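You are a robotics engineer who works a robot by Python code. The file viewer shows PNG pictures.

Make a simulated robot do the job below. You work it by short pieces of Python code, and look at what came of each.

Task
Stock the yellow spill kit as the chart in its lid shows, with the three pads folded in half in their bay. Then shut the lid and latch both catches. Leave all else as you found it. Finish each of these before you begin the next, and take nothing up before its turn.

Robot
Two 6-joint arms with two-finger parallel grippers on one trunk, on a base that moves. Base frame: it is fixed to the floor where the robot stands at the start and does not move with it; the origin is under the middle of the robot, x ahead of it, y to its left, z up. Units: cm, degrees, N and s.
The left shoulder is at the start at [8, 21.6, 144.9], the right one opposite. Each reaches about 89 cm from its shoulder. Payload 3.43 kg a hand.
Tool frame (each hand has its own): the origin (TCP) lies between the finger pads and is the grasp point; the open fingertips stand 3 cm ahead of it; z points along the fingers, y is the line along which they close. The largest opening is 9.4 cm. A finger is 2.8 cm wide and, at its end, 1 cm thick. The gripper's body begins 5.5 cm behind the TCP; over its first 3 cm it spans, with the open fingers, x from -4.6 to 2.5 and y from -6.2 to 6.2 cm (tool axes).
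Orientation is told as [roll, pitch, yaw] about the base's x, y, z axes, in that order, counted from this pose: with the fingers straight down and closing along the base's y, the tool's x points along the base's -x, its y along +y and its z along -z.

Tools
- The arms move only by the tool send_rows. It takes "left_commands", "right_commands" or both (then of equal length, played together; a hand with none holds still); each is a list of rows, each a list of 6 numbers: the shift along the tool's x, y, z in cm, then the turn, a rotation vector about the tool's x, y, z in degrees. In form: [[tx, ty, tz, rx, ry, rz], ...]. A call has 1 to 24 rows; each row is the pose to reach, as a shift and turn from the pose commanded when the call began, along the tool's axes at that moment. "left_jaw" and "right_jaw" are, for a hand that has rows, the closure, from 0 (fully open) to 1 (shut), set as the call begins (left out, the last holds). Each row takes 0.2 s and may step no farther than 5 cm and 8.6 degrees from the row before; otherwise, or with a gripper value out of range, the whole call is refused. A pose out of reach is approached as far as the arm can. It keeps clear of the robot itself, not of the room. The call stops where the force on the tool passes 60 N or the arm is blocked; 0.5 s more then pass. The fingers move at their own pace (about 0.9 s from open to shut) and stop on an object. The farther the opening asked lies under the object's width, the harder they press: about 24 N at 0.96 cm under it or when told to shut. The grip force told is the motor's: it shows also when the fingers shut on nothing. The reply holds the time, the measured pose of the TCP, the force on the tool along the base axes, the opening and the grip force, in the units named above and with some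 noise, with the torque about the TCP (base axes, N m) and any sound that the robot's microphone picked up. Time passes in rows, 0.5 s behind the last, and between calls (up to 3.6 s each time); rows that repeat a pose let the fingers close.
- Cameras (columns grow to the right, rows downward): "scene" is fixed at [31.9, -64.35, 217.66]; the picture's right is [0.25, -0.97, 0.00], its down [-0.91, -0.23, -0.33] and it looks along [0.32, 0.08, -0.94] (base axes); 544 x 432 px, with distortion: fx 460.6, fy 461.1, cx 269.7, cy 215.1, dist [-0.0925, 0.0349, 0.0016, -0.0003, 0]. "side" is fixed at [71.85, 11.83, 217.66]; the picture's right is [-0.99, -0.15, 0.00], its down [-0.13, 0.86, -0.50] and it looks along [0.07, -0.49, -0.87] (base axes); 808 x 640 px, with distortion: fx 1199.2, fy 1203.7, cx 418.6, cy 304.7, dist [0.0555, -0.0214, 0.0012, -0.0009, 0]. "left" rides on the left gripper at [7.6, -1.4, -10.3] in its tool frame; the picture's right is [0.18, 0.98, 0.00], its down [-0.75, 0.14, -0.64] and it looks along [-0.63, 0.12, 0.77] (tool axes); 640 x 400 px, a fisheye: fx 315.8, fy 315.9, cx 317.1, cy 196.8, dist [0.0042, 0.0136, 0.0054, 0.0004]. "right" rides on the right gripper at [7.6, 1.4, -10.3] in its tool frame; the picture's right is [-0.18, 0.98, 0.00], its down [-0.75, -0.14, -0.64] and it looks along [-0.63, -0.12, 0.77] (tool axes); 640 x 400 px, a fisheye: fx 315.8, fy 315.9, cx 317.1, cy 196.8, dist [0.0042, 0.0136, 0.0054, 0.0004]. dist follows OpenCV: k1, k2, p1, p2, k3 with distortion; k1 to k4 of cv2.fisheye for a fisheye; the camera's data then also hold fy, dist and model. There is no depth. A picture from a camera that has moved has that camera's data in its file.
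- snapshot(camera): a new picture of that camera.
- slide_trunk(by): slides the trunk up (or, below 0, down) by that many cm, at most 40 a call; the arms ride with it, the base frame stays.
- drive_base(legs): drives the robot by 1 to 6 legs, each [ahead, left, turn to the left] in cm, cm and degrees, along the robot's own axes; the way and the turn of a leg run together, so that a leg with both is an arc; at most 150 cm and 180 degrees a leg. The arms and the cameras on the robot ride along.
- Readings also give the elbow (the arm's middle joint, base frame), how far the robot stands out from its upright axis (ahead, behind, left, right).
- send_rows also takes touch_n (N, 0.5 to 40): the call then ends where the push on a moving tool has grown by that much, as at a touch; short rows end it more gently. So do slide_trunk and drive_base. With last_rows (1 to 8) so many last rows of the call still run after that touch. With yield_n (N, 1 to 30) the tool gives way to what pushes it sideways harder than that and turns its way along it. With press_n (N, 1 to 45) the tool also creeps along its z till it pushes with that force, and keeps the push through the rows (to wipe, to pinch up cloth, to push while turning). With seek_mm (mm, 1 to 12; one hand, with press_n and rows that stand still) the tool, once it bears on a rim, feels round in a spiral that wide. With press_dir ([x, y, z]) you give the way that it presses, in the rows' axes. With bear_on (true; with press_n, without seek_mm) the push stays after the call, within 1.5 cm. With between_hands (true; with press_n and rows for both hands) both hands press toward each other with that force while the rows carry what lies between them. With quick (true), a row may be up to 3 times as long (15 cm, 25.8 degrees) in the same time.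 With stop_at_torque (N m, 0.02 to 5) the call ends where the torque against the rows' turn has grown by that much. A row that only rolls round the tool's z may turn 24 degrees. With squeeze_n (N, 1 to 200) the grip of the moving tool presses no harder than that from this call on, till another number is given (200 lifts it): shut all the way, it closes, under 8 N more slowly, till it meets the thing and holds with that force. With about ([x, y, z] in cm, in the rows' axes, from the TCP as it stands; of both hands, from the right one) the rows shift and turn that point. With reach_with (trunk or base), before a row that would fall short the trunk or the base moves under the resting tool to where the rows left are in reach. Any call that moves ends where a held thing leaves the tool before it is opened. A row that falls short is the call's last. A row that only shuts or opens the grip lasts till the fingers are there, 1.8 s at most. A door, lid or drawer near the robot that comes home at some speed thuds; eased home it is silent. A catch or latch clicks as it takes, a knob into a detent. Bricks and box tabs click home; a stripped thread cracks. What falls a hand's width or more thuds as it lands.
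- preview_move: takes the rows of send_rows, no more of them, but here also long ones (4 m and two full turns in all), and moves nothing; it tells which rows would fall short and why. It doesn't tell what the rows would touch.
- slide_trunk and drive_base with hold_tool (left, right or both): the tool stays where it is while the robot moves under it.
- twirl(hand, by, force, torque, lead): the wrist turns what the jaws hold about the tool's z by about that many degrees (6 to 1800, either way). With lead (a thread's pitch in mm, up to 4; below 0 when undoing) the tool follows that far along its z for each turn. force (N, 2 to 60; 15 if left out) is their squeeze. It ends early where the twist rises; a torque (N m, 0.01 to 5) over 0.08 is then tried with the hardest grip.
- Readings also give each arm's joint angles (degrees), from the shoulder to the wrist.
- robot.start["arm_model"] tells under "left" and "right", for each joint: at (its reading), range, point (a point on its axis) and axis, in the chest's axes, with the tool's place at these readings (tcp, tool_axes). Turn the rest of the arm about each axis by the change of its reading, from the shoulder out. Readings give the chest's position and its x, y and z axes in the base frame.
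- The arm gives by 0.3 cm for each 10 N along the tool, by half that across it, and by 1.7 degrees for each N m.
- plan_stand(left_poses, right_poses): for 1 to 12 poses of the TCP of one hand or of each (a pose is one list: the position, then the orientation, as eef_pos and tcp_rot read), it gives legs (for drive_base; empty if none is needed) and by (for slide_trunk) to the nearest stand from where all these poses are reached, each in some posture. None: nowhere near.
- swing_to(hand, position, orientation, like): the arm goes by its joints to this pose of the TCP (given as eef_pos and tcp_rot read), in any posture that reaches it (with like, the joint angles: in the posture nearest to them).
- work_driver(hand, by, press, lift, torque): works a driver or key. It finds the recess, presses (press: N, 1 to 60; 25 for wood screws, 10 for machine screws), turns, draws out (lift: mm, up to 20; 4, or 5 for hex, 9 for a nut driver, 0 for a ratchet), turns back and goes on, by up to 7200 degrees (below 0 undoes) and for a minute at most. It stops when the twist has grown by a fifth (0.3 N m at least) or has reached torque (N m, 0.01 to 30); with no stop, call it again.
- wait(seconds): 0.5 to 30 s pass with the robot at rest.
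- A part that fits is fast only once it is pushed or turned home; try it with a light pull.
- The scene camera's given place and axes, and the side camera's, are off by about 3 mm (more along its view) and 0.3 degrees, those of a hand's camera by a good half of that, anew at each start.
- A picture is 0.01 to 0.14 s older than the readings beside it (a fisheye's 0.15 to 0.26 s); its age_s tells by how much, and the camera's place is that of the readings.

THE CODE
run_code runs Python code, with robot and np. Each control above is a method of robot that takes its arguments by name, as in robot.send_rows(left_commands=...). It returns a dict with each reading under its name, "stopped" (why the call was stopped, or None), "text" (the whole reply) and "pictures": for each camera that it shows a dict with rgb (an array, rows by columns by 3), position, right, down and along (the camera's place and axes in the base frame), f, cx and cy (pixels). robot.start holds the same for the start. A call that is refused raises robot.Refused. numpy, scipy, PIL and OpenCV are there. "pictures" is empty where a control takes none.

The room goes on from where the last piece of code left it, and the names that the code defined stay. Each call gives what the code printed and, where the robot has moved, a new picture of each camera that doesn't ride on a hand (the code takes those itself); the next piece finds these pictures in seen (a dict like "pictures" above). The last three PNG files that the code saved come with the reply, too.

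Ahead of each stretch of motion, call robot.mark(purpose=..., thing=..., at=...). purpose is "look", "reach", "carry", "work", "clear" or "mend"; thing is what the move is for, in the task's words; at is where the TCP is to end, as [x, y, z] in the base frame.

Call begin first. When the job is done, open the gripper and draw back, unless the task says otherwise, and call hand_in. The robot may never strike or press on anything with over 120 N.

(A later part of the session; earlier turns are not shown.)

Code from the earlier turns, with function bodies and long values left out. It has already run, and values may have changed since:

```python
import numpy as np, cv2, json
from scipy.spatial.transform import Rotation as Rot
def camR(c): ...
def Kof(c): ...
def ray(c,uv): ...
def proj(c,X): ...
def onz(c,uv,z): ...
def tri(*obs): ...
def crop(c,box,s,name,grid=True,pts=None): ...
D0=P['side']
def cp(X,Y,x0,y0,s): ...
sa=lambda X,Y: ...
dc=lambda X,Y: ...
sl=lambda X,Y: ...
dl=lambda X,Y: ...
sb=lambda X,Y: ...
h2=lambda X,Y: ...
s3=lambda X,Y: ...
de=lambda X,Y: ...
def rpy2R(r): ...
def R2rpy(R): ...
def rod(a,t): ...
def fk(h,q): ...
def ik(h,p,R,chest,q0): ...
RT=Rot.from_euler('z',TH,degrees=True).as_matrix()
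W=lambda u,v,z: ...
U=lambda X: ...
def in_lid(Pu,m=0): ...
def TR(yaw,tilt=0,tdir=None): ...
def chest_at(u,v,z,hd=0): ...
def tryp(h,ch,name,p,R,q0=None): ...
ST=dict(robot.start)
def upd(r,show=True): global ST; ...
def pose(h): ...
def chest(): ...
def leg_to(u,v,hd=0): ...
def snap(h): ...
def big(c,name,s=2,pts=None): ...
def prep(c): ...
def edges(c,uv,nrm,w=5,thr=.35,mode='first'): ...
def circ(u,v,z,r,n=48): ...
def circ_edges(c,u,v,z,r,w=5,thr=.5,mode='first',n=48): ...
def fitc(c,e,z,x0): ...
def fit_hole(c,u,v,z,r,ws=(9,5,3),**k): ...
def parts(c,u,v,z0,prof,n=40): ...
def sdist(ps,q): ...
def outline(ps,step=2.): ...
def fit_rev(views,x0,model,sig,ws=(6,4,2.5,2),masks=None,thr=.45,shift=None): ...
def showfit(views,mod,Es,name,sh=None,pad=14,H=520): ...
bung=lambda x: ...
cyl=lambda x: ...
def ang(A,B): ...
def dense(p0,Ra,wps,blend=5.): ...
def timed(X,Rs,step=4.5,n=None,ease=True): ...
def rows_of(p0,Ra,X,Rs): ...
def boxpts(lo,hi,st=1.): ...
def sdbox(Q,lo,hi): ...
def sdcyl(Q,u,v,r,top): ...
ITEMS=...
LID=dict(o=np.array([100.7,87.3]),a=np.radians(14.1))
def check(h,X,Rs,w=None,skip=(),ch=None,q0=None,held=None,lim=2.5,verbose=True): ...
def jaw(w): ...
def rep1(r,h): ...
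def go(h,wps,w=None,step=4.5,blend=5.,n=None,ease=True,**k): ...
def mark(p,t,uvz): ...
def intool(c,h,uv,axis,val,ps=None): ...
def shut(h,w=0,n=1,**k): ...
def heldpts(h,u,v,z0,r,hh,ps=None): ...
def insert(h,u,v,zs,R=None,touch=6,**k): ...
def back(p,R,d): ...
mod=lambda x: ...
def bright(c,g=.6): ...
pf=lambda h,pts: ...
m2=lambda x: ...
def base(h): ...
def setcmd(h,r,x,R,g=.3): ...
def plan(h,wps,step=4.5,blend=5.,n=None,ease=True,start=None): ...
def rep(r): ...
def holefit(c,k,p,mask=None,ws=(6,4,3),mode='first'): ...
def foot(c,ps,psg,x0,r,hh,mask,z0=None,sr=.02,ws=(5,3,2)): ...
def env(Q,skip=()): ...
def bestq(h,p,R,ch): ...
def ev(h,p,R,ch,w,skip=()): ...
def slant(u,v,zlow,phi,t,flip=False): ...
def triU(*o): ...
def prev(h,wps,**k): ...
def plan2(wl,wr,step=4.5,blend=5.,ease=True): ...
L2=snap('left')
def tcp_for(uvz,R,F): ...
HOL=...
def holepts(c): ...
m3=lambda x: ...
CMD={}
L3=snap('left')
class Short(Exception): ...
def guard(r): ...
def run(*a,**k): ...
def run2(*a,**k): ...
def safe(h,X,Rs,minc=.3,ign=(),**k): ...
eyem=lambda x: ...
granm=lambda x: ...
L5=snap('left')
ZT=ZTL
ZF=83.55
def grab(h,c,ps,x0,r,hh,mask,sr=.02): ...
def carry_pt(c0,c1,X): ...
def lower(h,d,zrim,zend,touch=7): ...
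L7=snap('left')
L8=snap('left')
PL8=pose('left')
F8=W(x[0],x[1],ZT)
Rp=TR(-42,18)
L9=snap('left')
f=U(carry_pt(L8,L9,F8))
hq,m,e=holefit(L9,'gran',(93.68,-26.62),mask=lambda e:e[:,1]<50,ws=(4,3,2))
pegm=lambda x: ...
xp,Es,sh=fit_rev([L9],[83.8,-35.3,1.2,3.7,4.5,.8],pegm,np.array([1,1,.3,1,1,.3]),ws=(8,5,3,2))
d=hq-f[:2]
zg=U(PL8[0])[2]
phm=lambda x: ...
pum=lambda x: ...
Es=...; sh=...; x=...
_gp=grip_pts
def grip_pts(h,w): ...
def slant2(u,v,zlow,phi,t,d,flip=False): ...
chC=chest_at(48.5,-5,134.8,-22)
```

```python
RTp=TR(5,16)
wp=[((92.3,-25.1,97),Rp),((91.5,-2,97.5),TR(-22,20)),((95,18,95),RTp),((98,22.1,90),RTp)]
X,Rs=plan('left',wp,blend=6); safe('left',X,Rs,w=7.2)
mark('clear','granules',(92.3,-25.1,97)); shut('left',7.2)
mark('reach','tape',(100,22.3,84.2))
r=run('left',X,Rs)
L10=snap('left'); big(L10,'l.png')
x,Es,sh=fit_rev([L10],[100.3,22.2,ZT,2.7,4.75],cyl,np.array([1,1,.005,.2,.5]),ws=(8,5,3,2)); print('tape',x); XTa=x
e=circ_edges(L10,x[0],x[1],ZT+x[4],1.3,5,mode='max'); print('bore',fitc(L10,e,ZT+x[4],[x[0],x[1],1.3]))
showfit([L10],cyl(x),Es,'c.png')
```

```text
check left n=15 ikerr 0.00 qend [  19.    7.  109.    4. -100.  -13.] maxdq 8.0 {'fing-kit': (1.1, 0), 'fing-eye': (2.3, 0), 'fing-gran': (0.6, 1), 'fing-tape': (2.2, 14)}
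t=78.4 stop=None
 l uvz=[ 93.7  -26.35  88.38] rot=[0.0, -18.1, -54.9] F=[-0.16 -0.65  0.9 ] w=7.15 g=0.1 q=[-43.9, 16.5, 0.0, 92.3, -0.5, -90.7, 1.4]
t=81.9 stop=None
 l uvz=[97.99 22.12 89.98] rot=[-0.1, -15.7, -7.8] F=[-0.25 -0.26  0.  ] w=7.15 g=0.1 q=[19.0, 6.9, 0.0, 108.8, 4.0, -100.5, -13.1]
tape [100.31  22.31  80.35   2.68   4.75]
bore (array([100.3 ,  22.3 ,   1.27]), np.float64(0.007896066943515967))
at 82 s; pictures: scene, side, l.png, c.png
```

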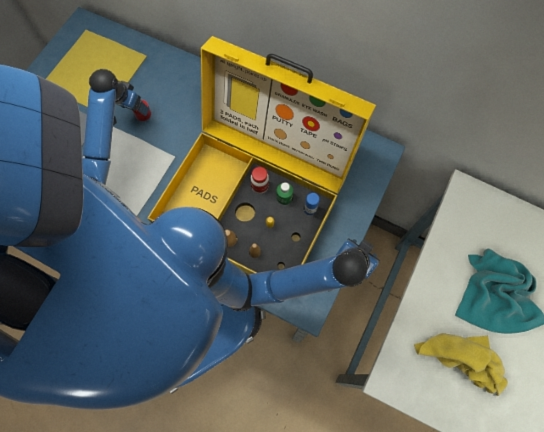

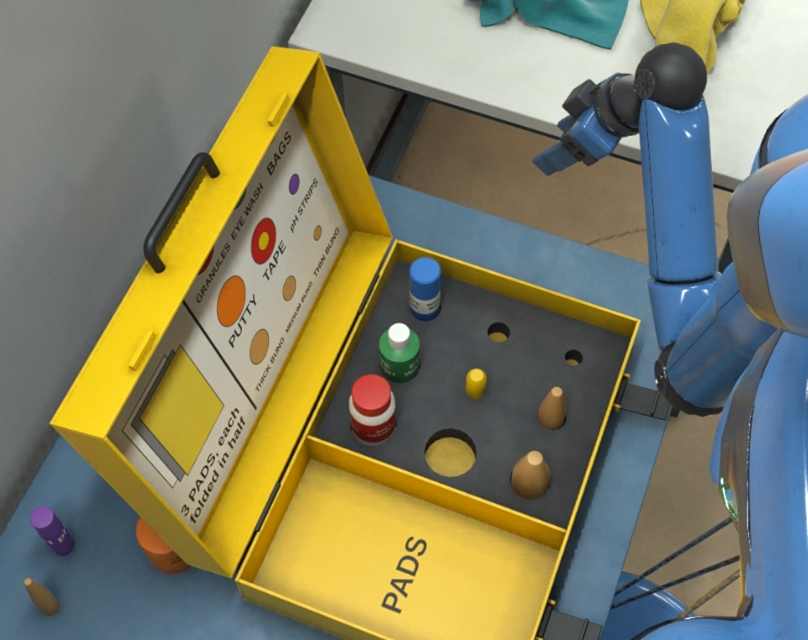

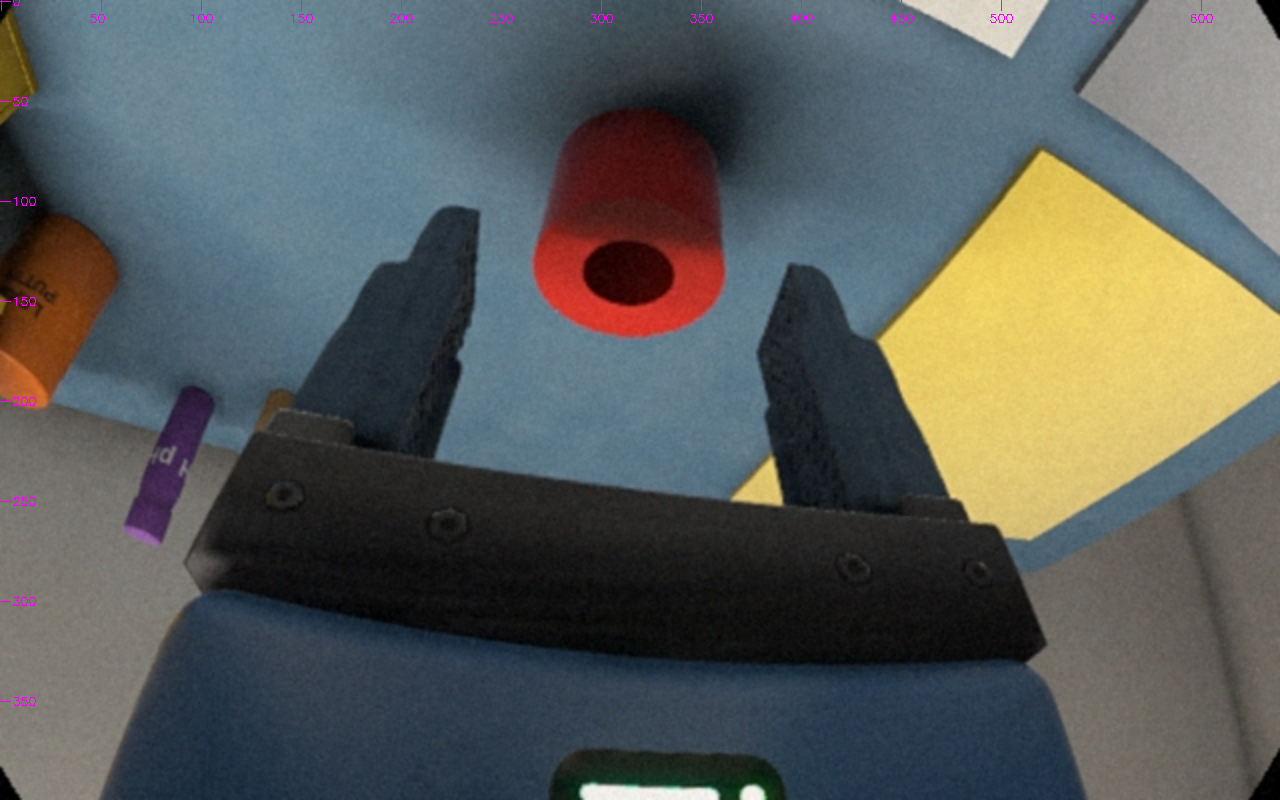

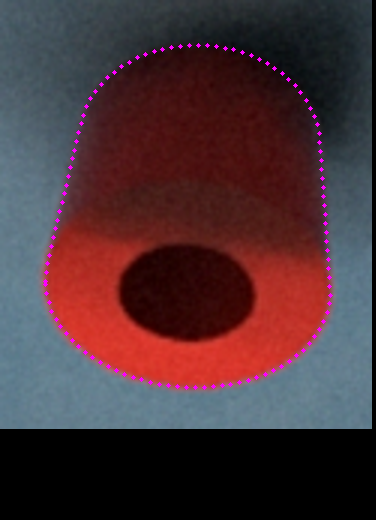

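```python
gT=(99.9,22.42,84.5)
X,Rs=plan('left',[(gT,RTp)],step=3); safe('left',X,Rs,w=7.15)
r=run('left',X,Rs); r=shut('left',0)
L11=snap('left'); PL11=pose('left')
x,Es,sh=fit_rev([L11],XTa,cyl,np.array([1,1,.005,.01,.02]),ws=(6,4,2),masks=[lambda q:(q[:,1]<130)|((q[:,0]>275)&(q[:,0]<350))]); print('tape',x)
showfit([L11],cyl(x),Es,'a.png'); F11=W(x[0],x[1],ZT); FT=(F11-PL11[0])@PL11[1]
assert 5.1<ST['left_grip_width']<5.9
HP=heldpts('left',x[0],x[1],ZT,2.7,4.75); ITEMS.pop('tape')
Rp=TR(-58,16); pp=tcp_for((83.86,-35.3,88.7),Rp,FT)
wp=[((97,19,93.5),TR(0,16)),((88,-4,94.3),TR(-30,16)),((84,-28,94.3),Rp),(pp,Rp)]
X,Rs=plan('left',wp,blend=4.5); safe('left',X,Rs,held=HP,ign=[('held','table')])
mark('carry','tape',tcp_for((83.86,-35.3,ZF),Rp,FT))
r=run('left',X,Rs)
L12=snap('left'); PL12=pose('left'); crop(bright(L12),(0,0,640,300),2,'l.png',pts=np.vstack([holepts(L12),proj(L12,circ(83.86,-35.3,ZF,1.15,16))]))
```

```text
check left n=2 ikerr 0.00 qend [ 18.   8.  98.   4. -90. -13.] maxdq 6.0 {'fing-tape': (0.6, 1), 'fing-table': (0.7, 1)}
t=82.9 stop=None
 l uvz=[99.81 22.37 84.49] rot=[0.0, -15.7, -7.8] F=[ 0.42 -0.52  0.9 ] w=7.15 g=0.0 q=[18.5, 7.6, 0.0, 97.7, 3.7, -90.1, -13.3]
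t=84.3 stop=None
 l uvz=[99.84 22.44 84.44] rot=[0.2, -16.1, -7.5] F=[-0.02 -1.75  1.3 ] w=5.78 g=24.0 q=[18.5, 7.4, 0.0, 97.9, 3.5, -89.5, -13.0]
tape [100.24  22.24  80.35   2.69   4.67]
check left n=16 ikerr 0.00 qend [ -58.   20.   95.    0. -100.   -0.] maxdq 8.0 {'held-table': (2.1, 0), 'fing-gran': (2.5, 12), 'held-peg': (1.4, 14), 'fing-peg': (2.4, 15)}
t=88.0 stop=None
 l uvz=[ 83.97 -33.33  93.01] rot=[0.0, -16.0, -70.4] F=[-0.64 -0.35 -1.3 ] w=5.78 g=23.2 q=[-57.0, 18.5, 0.0, 98.4, 0.3, -100.9, -0.8]
  > left hand out of reach, approached as far as the arm can: row 16 (row 16: the arm would meet the robot's body; short by 1.6 cm and 0.0 degrees)
Traceback (most recent call last):
  File "code56", line 14, in <module>
    r=run('left',X,Rs)
  File "code42", line 8, in run
    def run(*a,**k): return guard(_run(*a,**k))
                            ~~~~~^^^^^^^^^^^^^^
  File "code42", line 6, in guard
    CMD.clear(); raise Short(r['text'][-300:])
                 ^^^^^^^^^^^^^^^^^^^^^^^^^^^^^
Short: ow a turn about the tool's z of: [170.0, -170.0]
trunk travel left (down, up): [-68.0, 16.0]
robot x, y, heading: [44.54, -22.82, -12.5]
stands out: [40.0, 36.0, 34.0, 55.0]
chest position: [44.51, -22.73, 134.83]
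chest axes: [[0.9764, -0.2162, 0.0], [0.2162, 0.9764, -0.0004], [0.0001, 0.0004, 1.0]]
at 88 s; pictures: scene, side, a.png
```

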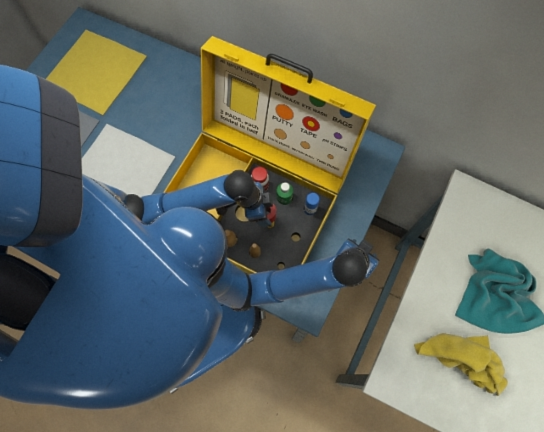

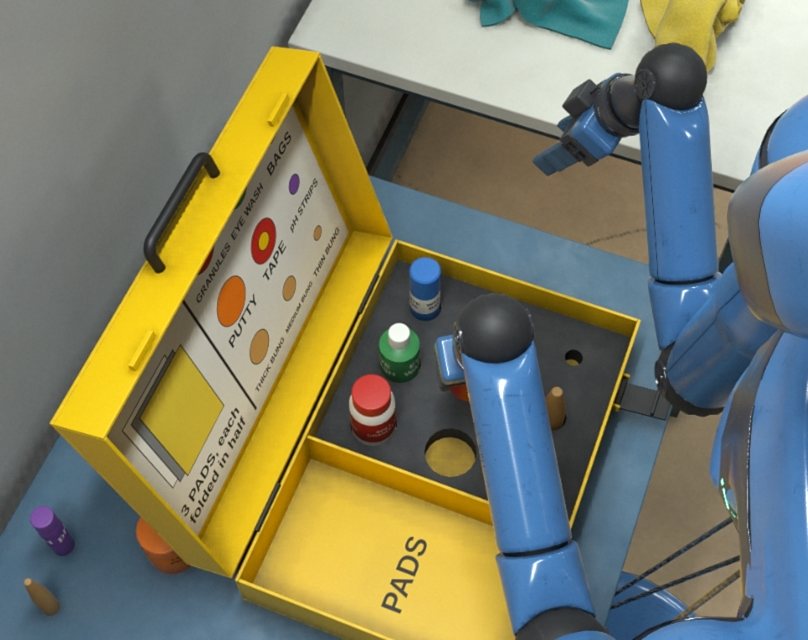

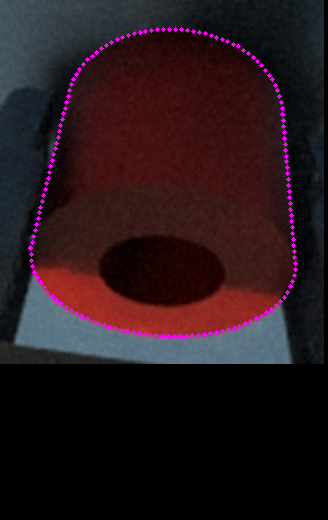

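```python
def prevch(h,ch,wps,via=None):
    c0,R0_=chest(); c1,R1_=ch; M=R0_@R1_.T; p0,Ra=base(h)
    Xs=[c0+M@(W(*w[0])-c1) for w in wps]; Rs=[M@w[1] for w in wps]
    if via: Xs=[W(*v[0]) for v in via]+Xs; Rs=[v[1] for v in via]+Rs
    t=robot.preview_move(**{h+'_commands':rows_of(p0,Ra,Xs,Rs)})['text']; return 'ok' if t.startswith('every row') else t[:150]
via=[((90,-15,96),TR(-40,18))]
for (u0,v0,hd) in((48.5,-5,-22),(48,-4,-32),(47,-3,-40)):
    ch=chest_at(u0,v0,134.8,hd); print(u0,v0,hd,'shoulder',U(ch[0]+ch[1]@[8,21.6,0]))
    print('  peg',prevch('left',ch,[(pp,Rp),((pp[0],pp[1],87.6),Rp)],via))
    for phi in(-60,-80):
        p,R=slant(73.85,-44.1,83.7,phi,14); print('  thin',phi,ev('left',p,R,ch,3)[3],prevch('left',ch,[((p[0]+3,p[1]+3,97),R),((p[0],p[1],93),R),(p,R)],via))
    p,R=slant(83.85,-44.1,85,-70,18); print('  ph',prevch('left',ch,[((p[0],p[1],97),R),(p,R)],via))
    p,R=slant2(83.85,-26.5,83.7,-90,40,1.4); print('  putty place',ev('left',p,R,ch,7,('putty',)),prevch('left',ch,[((p[0],p[1]+8,95),R),((p[0],p[1],93),R),(p,R)],via))
    p,R=slant2(110.05,-4.6,83.1,-142,40,1.4); print('  putty pick',ev('left',p,R,ch,7,('putty','thin','ph')))
    p,R=slant(122.4,-.6,84.5,-45,18); print('  ph pick',ev('left',p,R,ch,4.4,('thin','ph')))
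```

```text
48.5 -5 -22 shoulder [ 64.01  12.03 134.8 ]
  peg ok
  thin -60 [-60, 28, 72, -5, -88, 22] left hand would fall short: row 3, 4 (row 3: the arm would meet the robot's body; short by 4.4 cm and 0.0 degrees; no clear posture reaches the last p
  thin -80 [-58, 28, 73, 0, -87, 0] left hand would fall short: row 3, 4 (row 3: the arm would meet the robot's body; short by 1.6 cm and 0.0 degrees; no clear posture reaches the last p
  ph ok
  putty place (np.float64(0.0), 1.4, ('fing', 'kit'), [-28, -7, 111, 25, -73, -40]) ok
  putty pick (np.float64(0.0), 0.8, ('fing', 'lid'), [14, 43, 38, 29, -109, -132])
  ph pick (np.float64(0.0), 2.2, ('fore', 'lid'), [13, 32, 66, 11, -84, -36])
48 -4 -32 shoulder [ 66.23  10.08 134.8 ]
  peg ok
  thin -60 [-52, 24, 78, -6, -90, 23] ok
  thin -80 [-50, 24, 80, -1, -89, 2] ok
  ph ok
  putty place (np.float64(0.0), 1.4, ('fing', 'kit'), [-19, -11, 115, 25, -72, -40]) ok
  putty pick (np.float64(0.0), 0.8, ('fing', 'lid'), [26, 36, 51, 29, -115, -130])
  ph pick (np.float64(0.0), 2.0, ('fore', 'lid'), [25, 28, 74, 11, -87, -37])
47 -3 -40 shoulder [ 67.01   8.4  134.8 ]
  peg ok
  thin -60 [-45, 22, 83, -6, -92, 24] ok
  thin -80 [-43, 21, 84, -1, -91, 3] ok
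  ph ok
  putty place (np.float64(0.0), 1.4, ('fing', 'kit'), [-10, -14, 118, 25, -72, -41]) ok
  putty pick (np.float64(0.78), 0.8, ('fing', 'lid'), [36, 34, 52, -151, 115, 48])
  ph pick (np.float64(0.0), 1.8, ('fore', 'lid'), [35, 26, 76, 11, -89, -39])
at 88 s; pictures: scene, side
```

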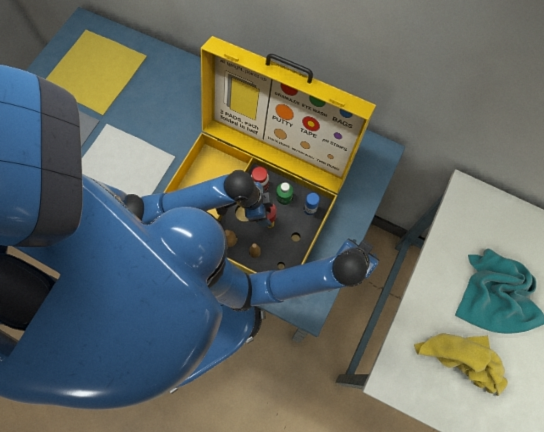

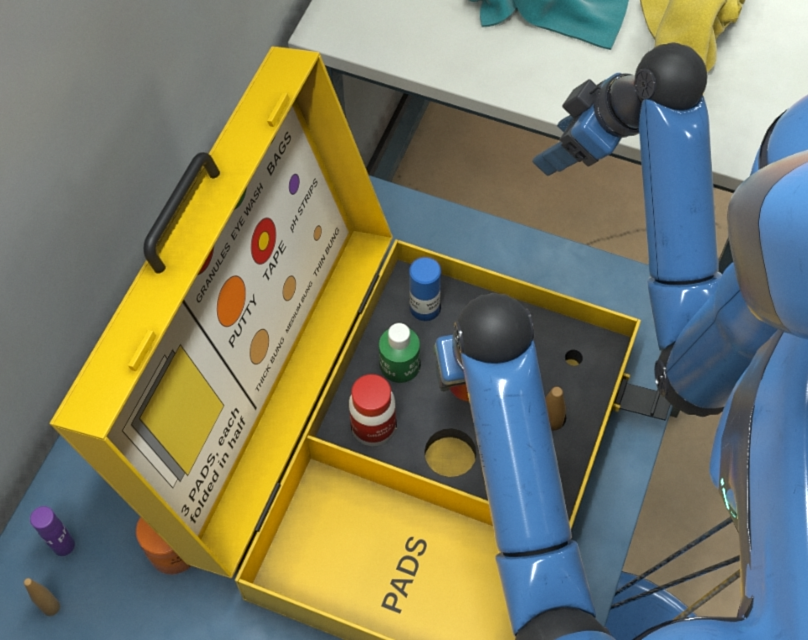

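```python
ch=chest_at(47.3,-3,134.8,-31)
p,R=slant(73.85,-44.1,83.7,-78,14); o1=prevch('left',ch,[((p[0]+3,p[1]+3,97),R),((p[0],p[1],93),R),(p,R)],via); print(o1)
p,R=slant2(110.05,-4.6,83.1,-142,40,1.4); print(ev('left',p,R,ch,7,('putty','thin','ph')))
assert o1=='ok'
mark('carry','tape',tcp_for((83.86,-35.3,ZF),Rp,FT))
r=upd(robot.drive_base(legs=[leg_to(47.3,-3,-31)],hold_tool='left')); CMD.clear(); print(U(r['chest position']),r['robot x, y, heading'])
X,Rs=plan('left',[(pp,Rp)]); safe('left',X,Rs,held=HP)
r=run('left',X,Rs)
L12=snap('left'); PL12=pose('left'); crop(bright(L12),(0,0,640,300),2,'l.png',pts=np.vstack([holepts(L12),proj(L12,circ(83.86,-35.3,ZF,1.15,16))]))
```

```text
ok
(np.float64(0.0), 0.8, ('fing', 'lid'), [24, 39, 46, 29, -112, -130])
t=93.0 stop=None
 l uvz=[ 84.16 -33.3   92.99] rot=[0.2, -16.0, -70.4] F=[-0.87 -0.71  0.5 ] w=5.78 g=24.2 q=[-37.5, 15.6, 0.0, 102.8, -3.2, -102.6, 9.5]
 r uvz=[ 50.83 -64.06 100.52] rot=[-0.2, -30.2, -53.7] F=[-1.22 -0.48 -1.4 ] w=5.35 g=0.1 q=[59.1, 3.9, 0.0, 130.0, 23.8, -111.0, -35.7]
[ 47.29  -3.02 134.82] [45.57, -13.13, -43.3]
check left n=1 ikerr 0.00 qend [ -38.   17.  100.   -3. -101.   10.] maxdq 0 {'fing-peg': (2.4, 0), 'held-peg': (1.8, 0)}
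t=93.8 stop=None
 l uvz=[ 83.81 -34.84  92.79] rot=[0.3, -16.0, -70.4] F=[ 0.6  -0.38  0.2 ] w=5.78 g=24.0 q=[-38.6, 17.4, 0.0, 99.7, -3.5, -101.4, 10.6]
at 94 s; pictures: scene, side, l.png
```

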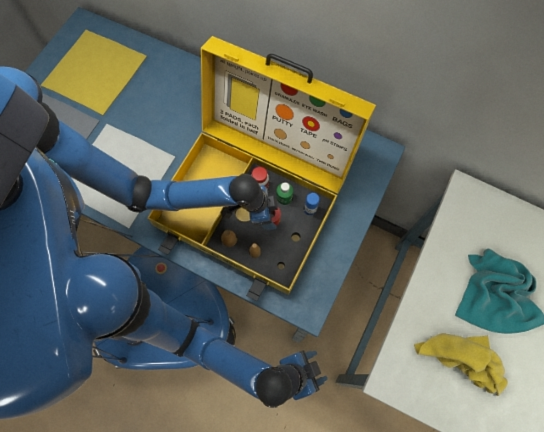

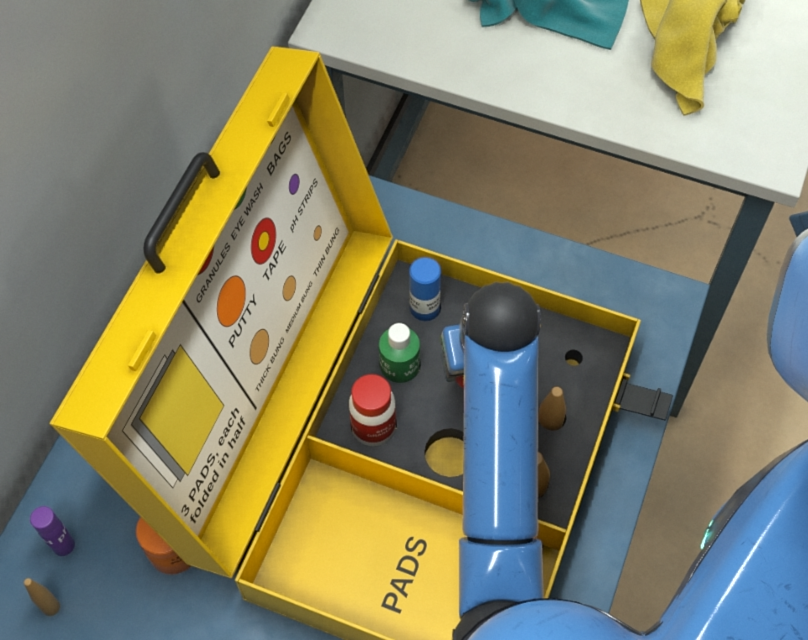

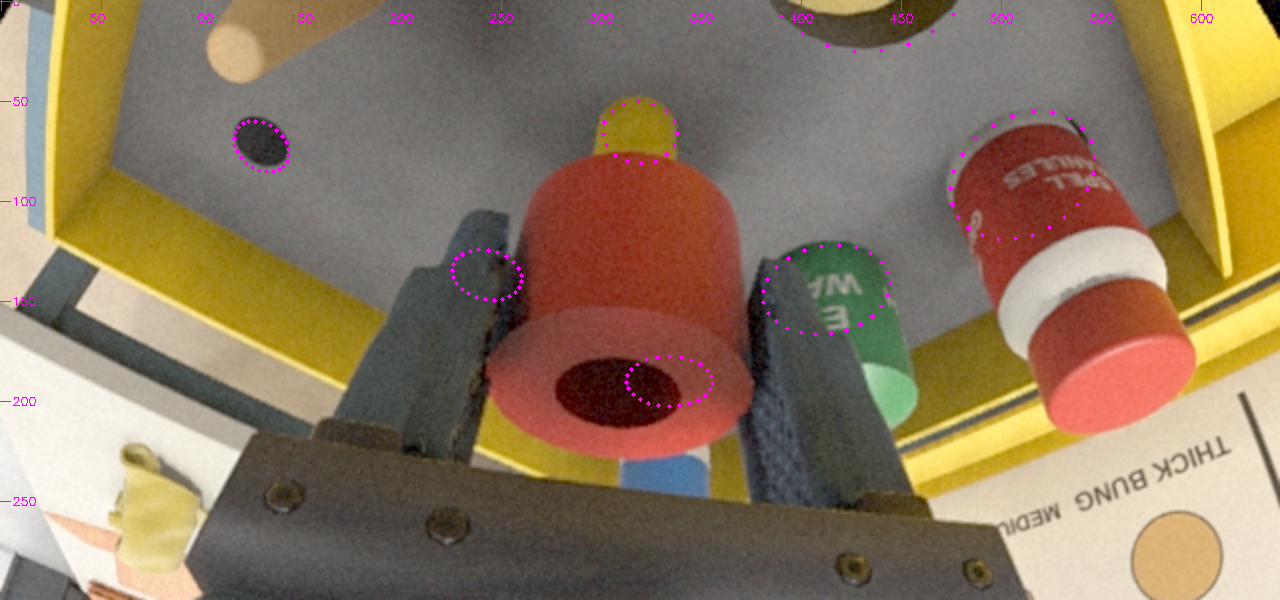

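```python
f=U(carry_pt(L11,L12,F11)); print('tape foot',f)
pm=lambda x:(x[0],x[1],ZF,[(0,x[2]),(3.5,x[2])])
xp,Es,sh=fit_rev([L12],[83.8,-35.2,1.15],pm,np.array([1,1,.01]),ws=(6,4,2),masks=[lambda q:q[:,1]<73]); print('peg',xp)
print('thin',holefit(L12,'thin',HOL['thin'],ws=(4,3,2))[:2]); print('putty',holefit(L12,'putty',HOL['putty'],ws=(4,3,2))[:2])
x2,Es2,sh=fit_rev([L12],[f[0],f[1],f[2],2.69,4.7],cyl,np.array([1,1,.005,.01,.02]),ws=(4,3,2),masks=[lambda q:(q[:,1]<130)|((q[:,0]>275)&(q[:,0]<350))]); print(x2)
crop(bright(L12),(230,30,400,240),5,'a.png',pts=np.vstack([outline(parts(L12,*pm(xp)),4)[0],outline(parts(L12,*cyl(x2)),4)[0]]))
d=xp[:2]-f[:2]; print(d); zg=U(PL11[0])[2]
if np.abs(d).max()<.35: r=lower('left',d,zg+3.2+4.15,zg+3.1)
```

```text
tape foot [ 83.78 -35.27  88.7 ]
peg [ 83.7  -35.26   1.17]
thin (array([ 73.77, -43.89]), np.float64(0.03412239931134853))
putty (array([ 83.67, -26.51]), np.float64(0.010013216486176812))
[ 83.79 -35.28  88.7    2.69   4.7 ]
[-0.09  0.01]
t=96.8 stop=stopped in row 7 (left hand): the force on the tool changed by as much as was asked; the commanded pose now lies on the row's line, as far along as the tool got
 l uvz=[ 83.71 -34.85  87.78] rot=[0.3, -16.0, -70.4] F=[-0.05 -0.22  0.6 ] w=5.78 g=23.3 q=[-38.7, 15.1, 0.0, 93.6, -3.5, -93.1, 11.2]
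at 97 s; pictures: scene, side, a.png
```

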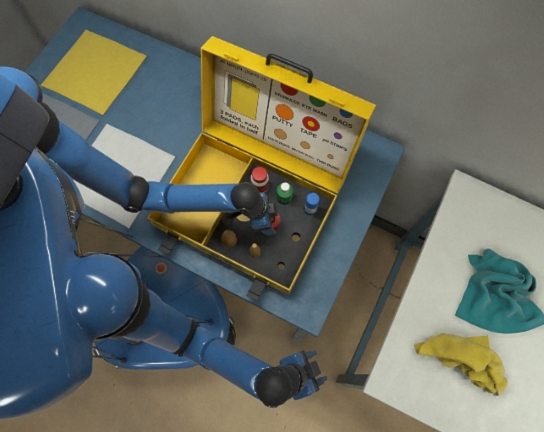

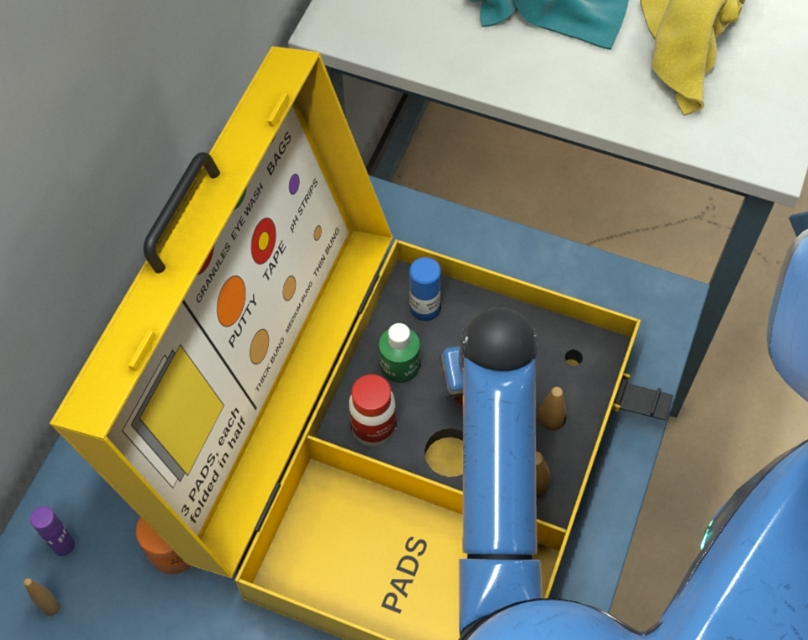

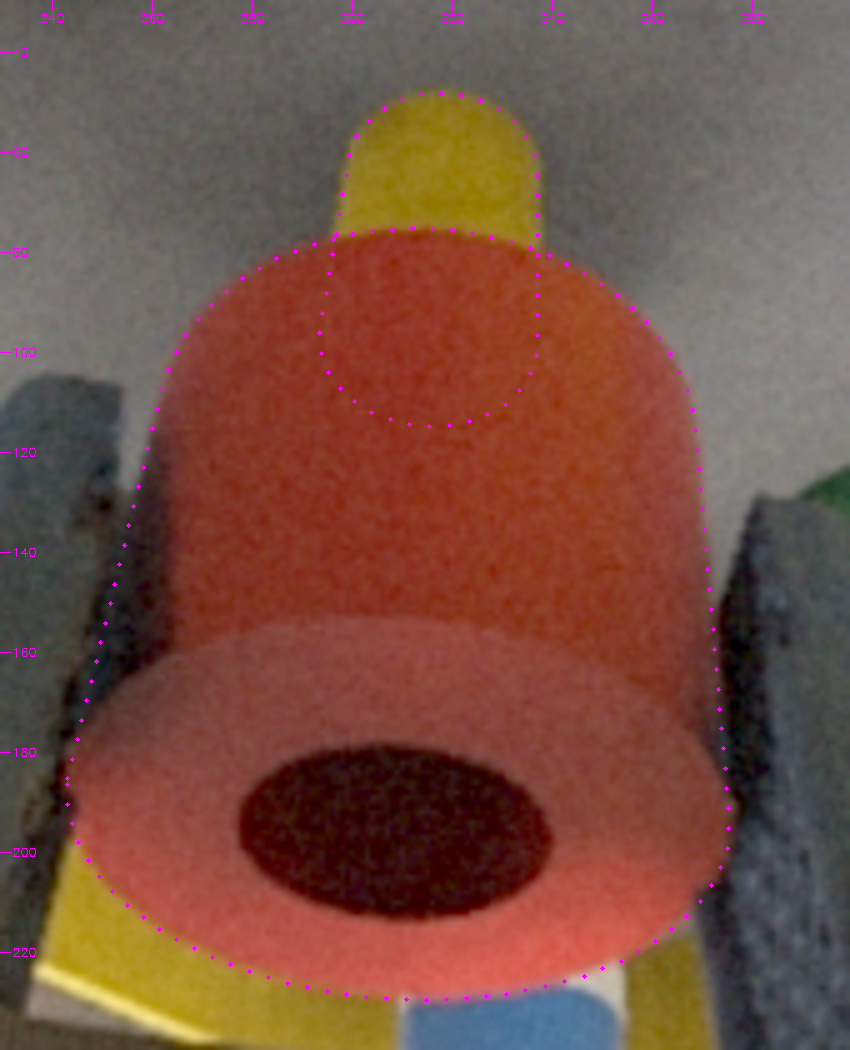

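```python
ITEMS['tape']=(83.75,-35.28,2.7,88.3); ITEMS.pop('peg')
RTh=TR(-8,14)
wp=[((83.6,-33.3,94),Rp),((89,-12,95),TR(-42,27)),((98,5,94),TR(-12,24)),((116.3,6.8,92.5),RTh)]
X,Rs=plan('left',wp,blend=6); safe('left',X,Rs,w=7)
print(prev('left',[(tuple(U(x_)),R_) for x_,R_ in zip(X,Rs)]))
mark('clear','tape',(83.6,-33.3,94)); shut('left',7)
mark('reach','thin bung',(120,6.3,86.4))
r=run('left',X[:3],Rs[:3],show=False) if 0 else run('left',X,Rs)
L13=snap('left'); big(L13,'l.png')
x,Es,sh=fit_rev([L13],[120.1,6.2,ZT,.96,4.7,9.6,.42],bung,np.array([1,1,.005,.1,.2,.1,.1]),ws=(8,5,3,2)); print('thin',x); XTh=x
showfit([L13],bung(x),Es,'a.png')
```

```text
check left n=16 ikerr 0.00 qend [  26.   20.   95.    1. -101.   -3.] maxdq 10.0 {'fing-tape': (0.3, 0), 'fing-gran': (1.2, 2), 'fing-lid': (1.9, 10), 'body-lid': (1.3, 11)}
every row is in reach
t=97.5 stop=None
 l uvz=[ 83.73 -34.88  87.77] rot=[0.3, -16.0, -70.4] F=[ 0.13 -0.59  1.5 ] w=6.97 g=0.1 q=[-38.7, 15.1, 0.0, 93.6, -3.5, -93.1, 11.2]
t=101.2 stop=None
 l uvz=[116.63   6.71  92.28] rot=[-0.5, -13.7, -20.8] F=[ 0.03 -0.61  1.5 ] w=6.97 g=0.1 q=[26.2, 20.9, 0.0, 93.9, 1.4, -101.1, -3.1]
thin [120.3    6.14  80.35   0.97   4.68   9.66   0.4 ]
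at 101 s; pictures: scene, side, l.png, a.png
```

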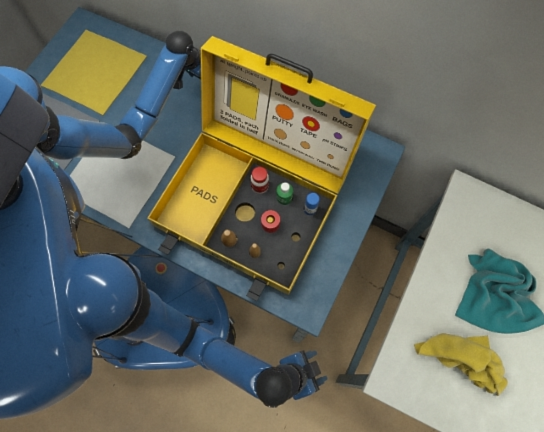

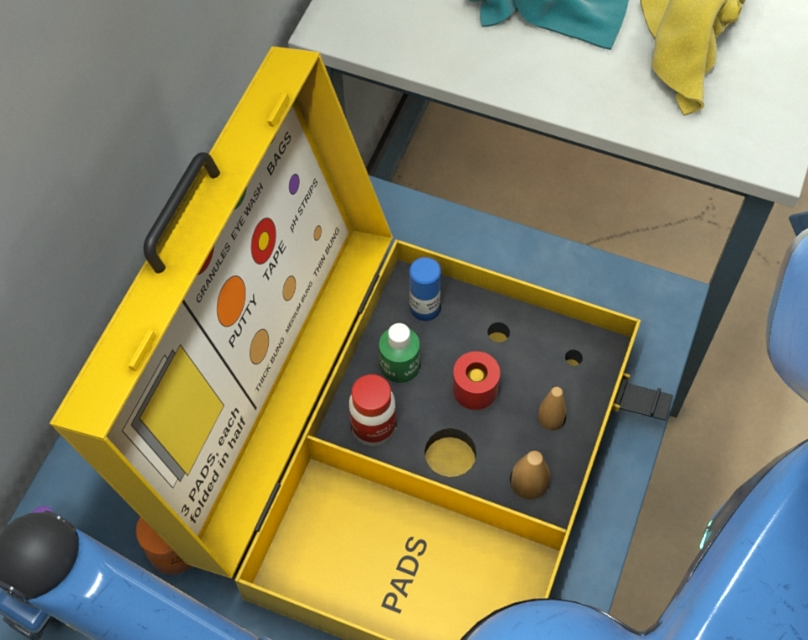

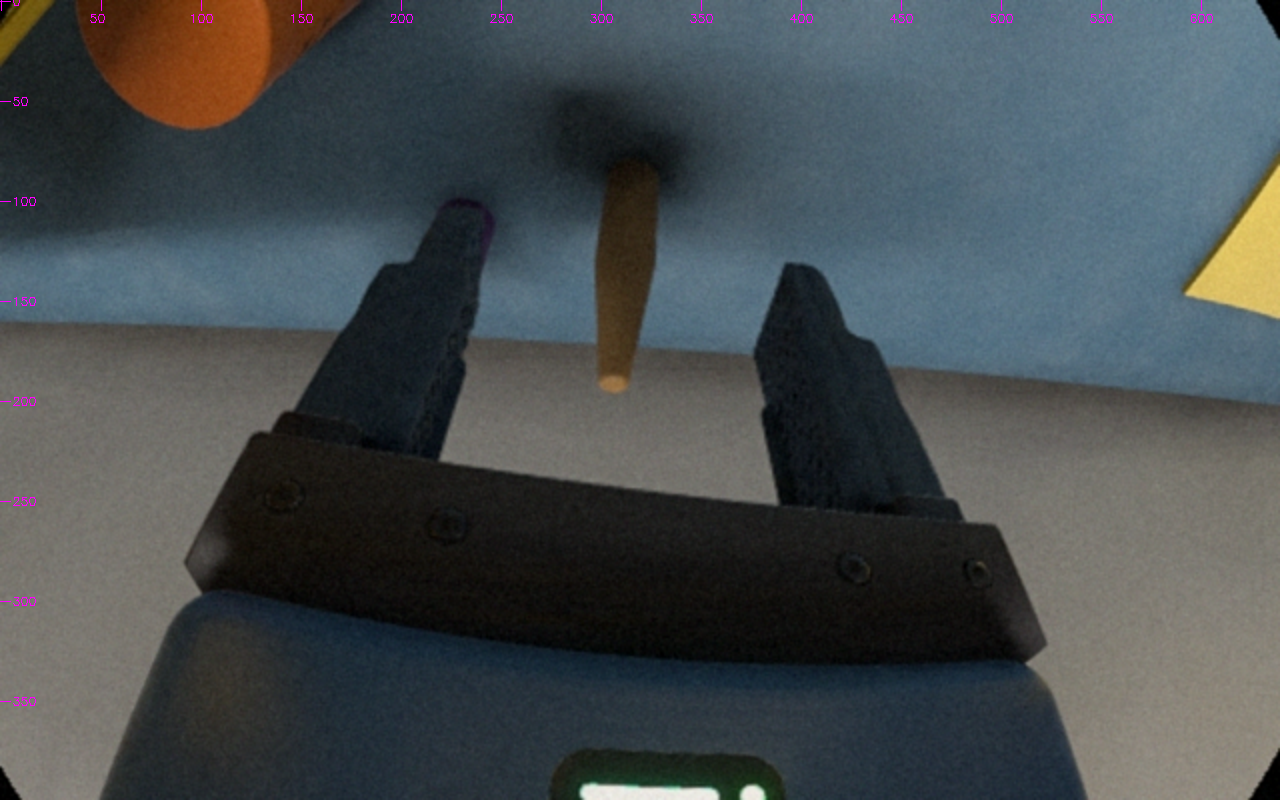

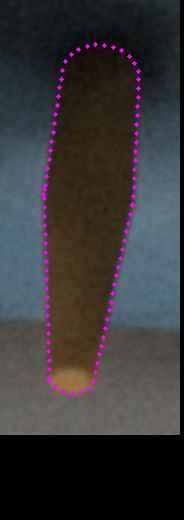

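```python
_setcmd=setcmd
def setcmd(h,r,x,R,g=.55): _setcmd(h,r,x,R,g)
CMD['left']=None
ITEMS['thin']=(120.3,6.3,1,90); ITEMS['ph']=(122.6,-.55,1.3,90.1)
gT=(119.95,6.36,86.3)
X,Rs=plan('left',[((118.8,6.52,89.5),RTh),(gT,RTh)],step=2.5,blend=1.5); safe('left',X,Rs,w=4.2)
r=run('left',X,Rs,w=4.2)
L14=snap('left')
m2=lambda x:(x[0],x[1],ZT,[(0,x[2]),(4.68,x[2])])
x,Es,sh=fit_rev([L14],[120.3,6.14,.97],m2,np.array([1,1,.01]),masks=[lambda q:q[:,1]<150]); off=(W(x[0],x[1],84)-pose('left')[0])@pose('left')[1]; print(x,off)
assert abs(off[1]+.17)<.3
r=shut('left',0)
L15=snap('left'); PL15=pose('left')
x,Es,sh=fit_rev([L15],[120.3,6.14,ZT,.97,4.68,9.66,.4],bung,np.array([1,1,.005,.01,.02,.02,.01]),ws=(5,3,2),masks=[lambda q:q[:,1]<115]); print('thin',x)
F15=W(x[0],x[1],ZT); FT=(F15-PL15[0])@PL15[1]
crop(bright(L15),(230,30,400,260),4,'a.png',pts=outline(parts(L15,*bung(x)),4)[0])
```

```text
check left n=4 ikerr 0.00 qend [ 26.  24.  78.   1. -88.  -3.] maxdq 6.0 {'fing-thin': (1.1, 3), 'fing-ph': (2.2, 3), 'body-ph': (2.4, 3), 'body-thin': (1.8, 3)}
t=102.4 stop=None
 l uvz=[120.     6.33  86.29] rot=[0.2, -13.8, -21.0] F=[-0.33 -0.79  0.6 ] w=4.17 g=0.1 q=[25.8, 24.3, 0.0, 77.6, 0.6, -88.0, -3.2]
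[120.35   6.12   0.99] [ 0.17 -0.16  2.31]
t=103.7 stop=None
 l uvz=[119.96   6.31  86.34] rot=[0.5, -14.1, -21.0] F=[-0.32 -0.38  2.  ] w=1.86 g=23.9 q=[25.7, 24.1, 0.0, 77.9, 0.3, -87.9, -3.1]
thin [120.22   6.07  80.35   0.98   4.68   9.66   0.4 ]
at 104 s; pictures: scene, side, a.png
```

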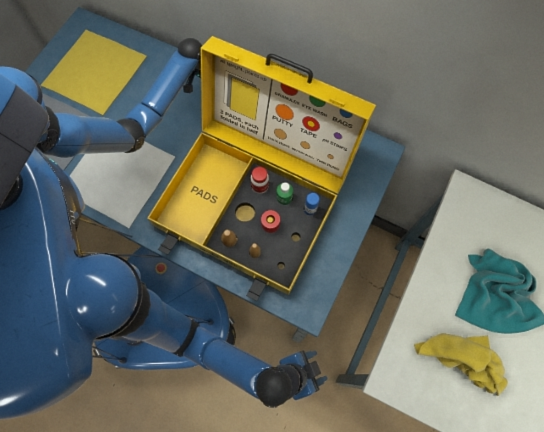

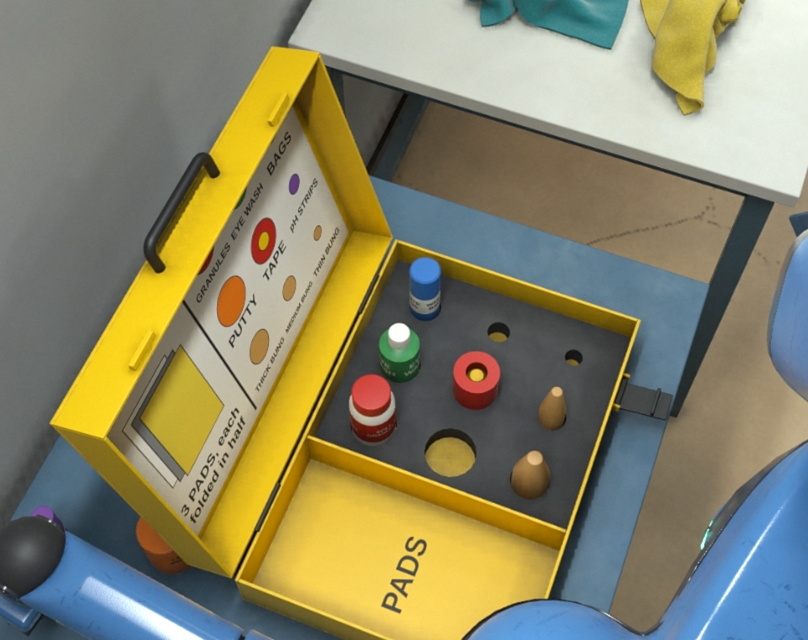

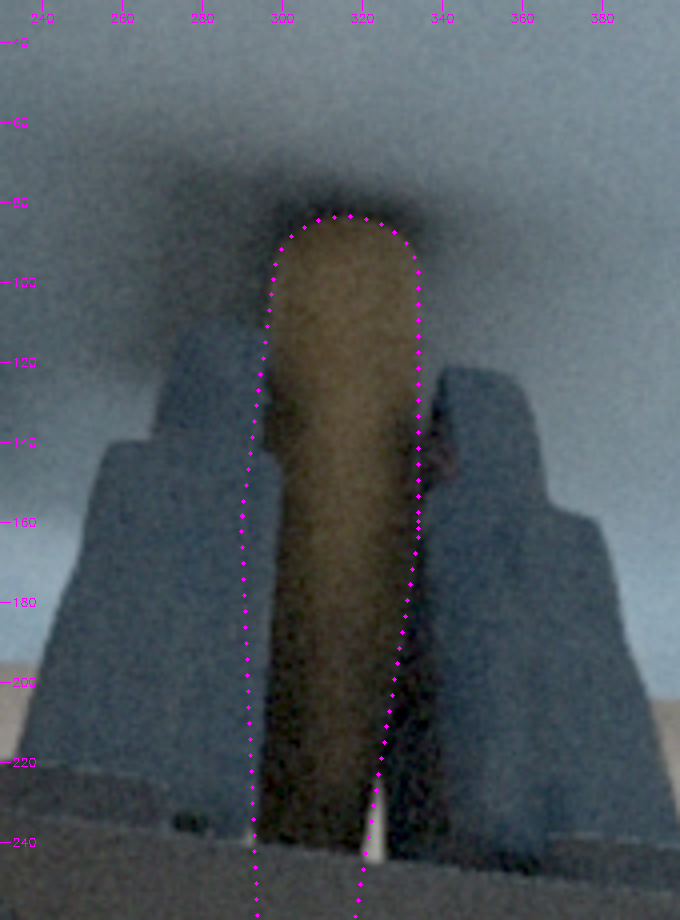

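```python
HP=heldpts('left',x[0],x[1],ZT,1,9.6); ITEMS.pop('thin')
Rp=RT@Rot.from_euler('z',-70,degrees=True).as_matrix()@RT.T@PL15[1]
pp=tcp_for((73.75,-43.98,84.7),Rp,FT)
wp=[((114,8,91.5),TR(-8,16)),((96,6,95.5),TR(-22,29)),((85,-18,97.5),TR(-58,30)),((75,-42.5,97.3),Rp),(pp,Rp)]
X,Rs=plan('left',wp,blend=4.5); safe('left',X,Rs,held=HP,ign=[('held','table')])
t=prev('left',[(tuple(U(x_)),R_) for x_,R_ in zip(X,Rs)][-24:]); print(t); assert t.startswith('every')
mark('carry','thin bung',tcp_for((73.75,-43.98,80.9),Rp,FT))
r=run('left',X,Rs)
L16=snap('left'); PL16=pose('left'); crop(bright(L16),(0,0,640,300),2,'l.png',pts=holepts(L16))
f=U(carry_pt(L15,L16,F15)); print('foot',f)
hq,m,e=holefit(L16,'thin',(73.75,-43.98),mask=lambda e:e[:,1]<82,ws=(5,3,2)); print('thin',hq,m,len(e))
print('ph',holefit(L16,'ph',HOL['ph'],ws=(4,3,2))[:2])
crop(bright(L16),(275,45,355,125),10,'a.png',pts=np.vstack([e,proj(L16,circ(*f,.97,24))]))
```

```text
check left n=21 ikerr 0.00 qend [-51.  26.  82.  -1. -94.   3.] maxdq 12.0 {'held-table': (1.3, 0), 'held-med': (1.9, 16), 'held-foam': (1.4, 20)}
every row is in reach
t=109.0 stop=None
 l uvz=[ 73.9  -43.71  90.35] rot=[0.8, -13.8, -90.9] F=[-0.33 -1.71 -0.2 ] w=1.84 g=24.1 q=[-50.8, 26.6, 0.0, 81.3, -1.6, -94.0, 3.1]
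foot [ 73.76 -44.01  84.34]
thin [ 73.76 -43.96] 0.012791117505001726 33
ph (array([ 83.57, -43.95]), np.float64(0.02838958829991356))
at 109 s; pictures: scene, side, l.png, a.png
```

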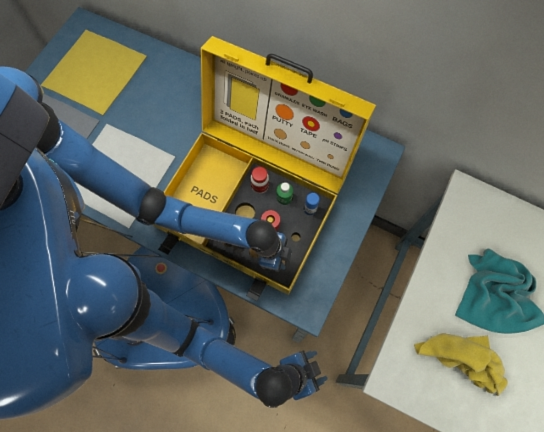

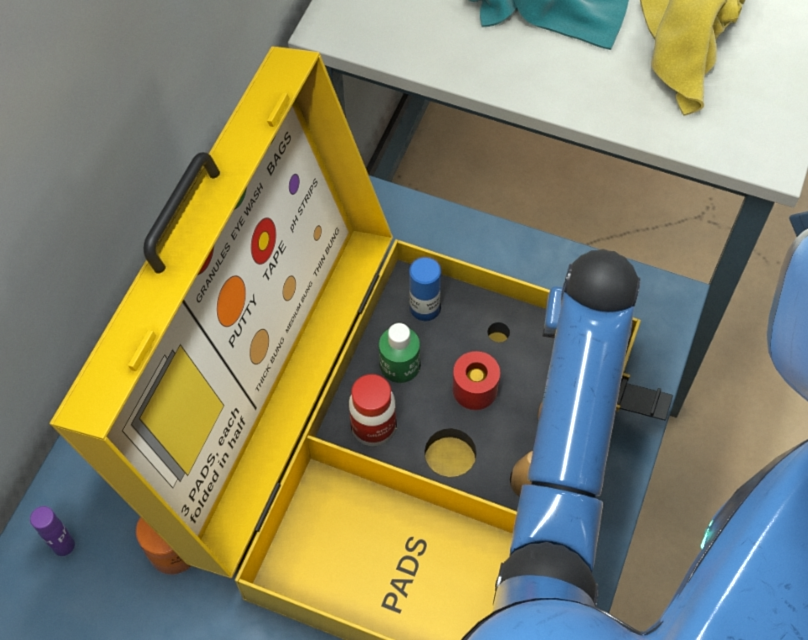

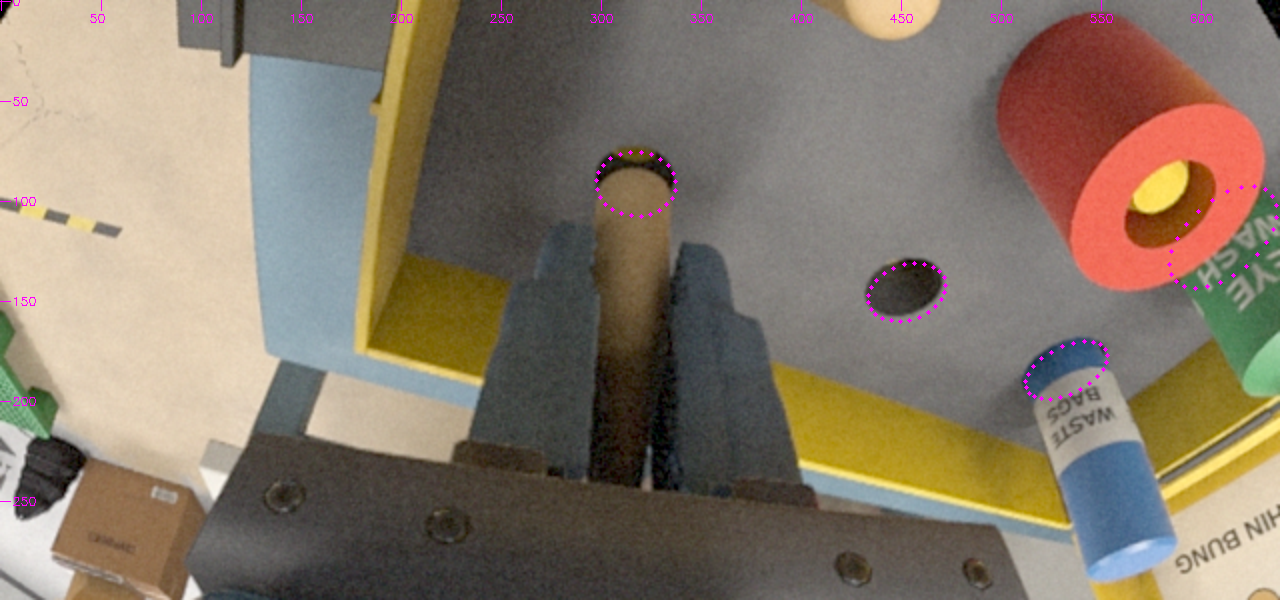

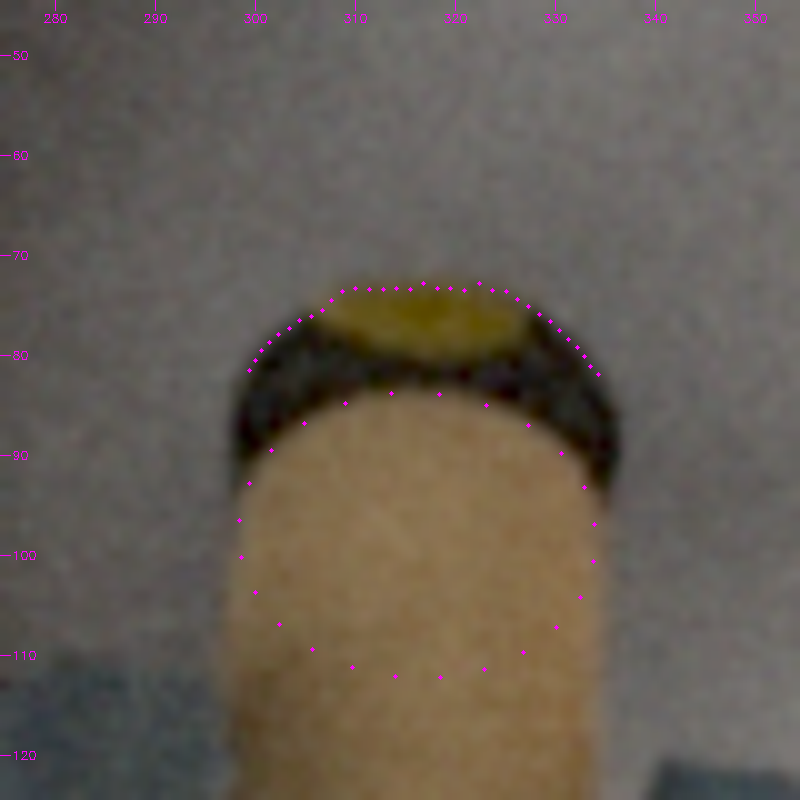

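```python
zg=U(PL15[0])[2]; CMD['left']=None
r=lower('left',np.array([0,.08]),zg+3.2,zg+.45)
```

```text
t=110.8 stop=None
 l uvz=[ 73.94 -43.66  86.86] rot=[0.8, -13.8, -90.9] F=[-0.71 -0.47  1.8 ] w=1.84 g=23.9 q=[-50.7, 25.7, 0.0, 76.3, -1.6, -88.3, 3.3]
at 111 s; pictures: scene, side
```

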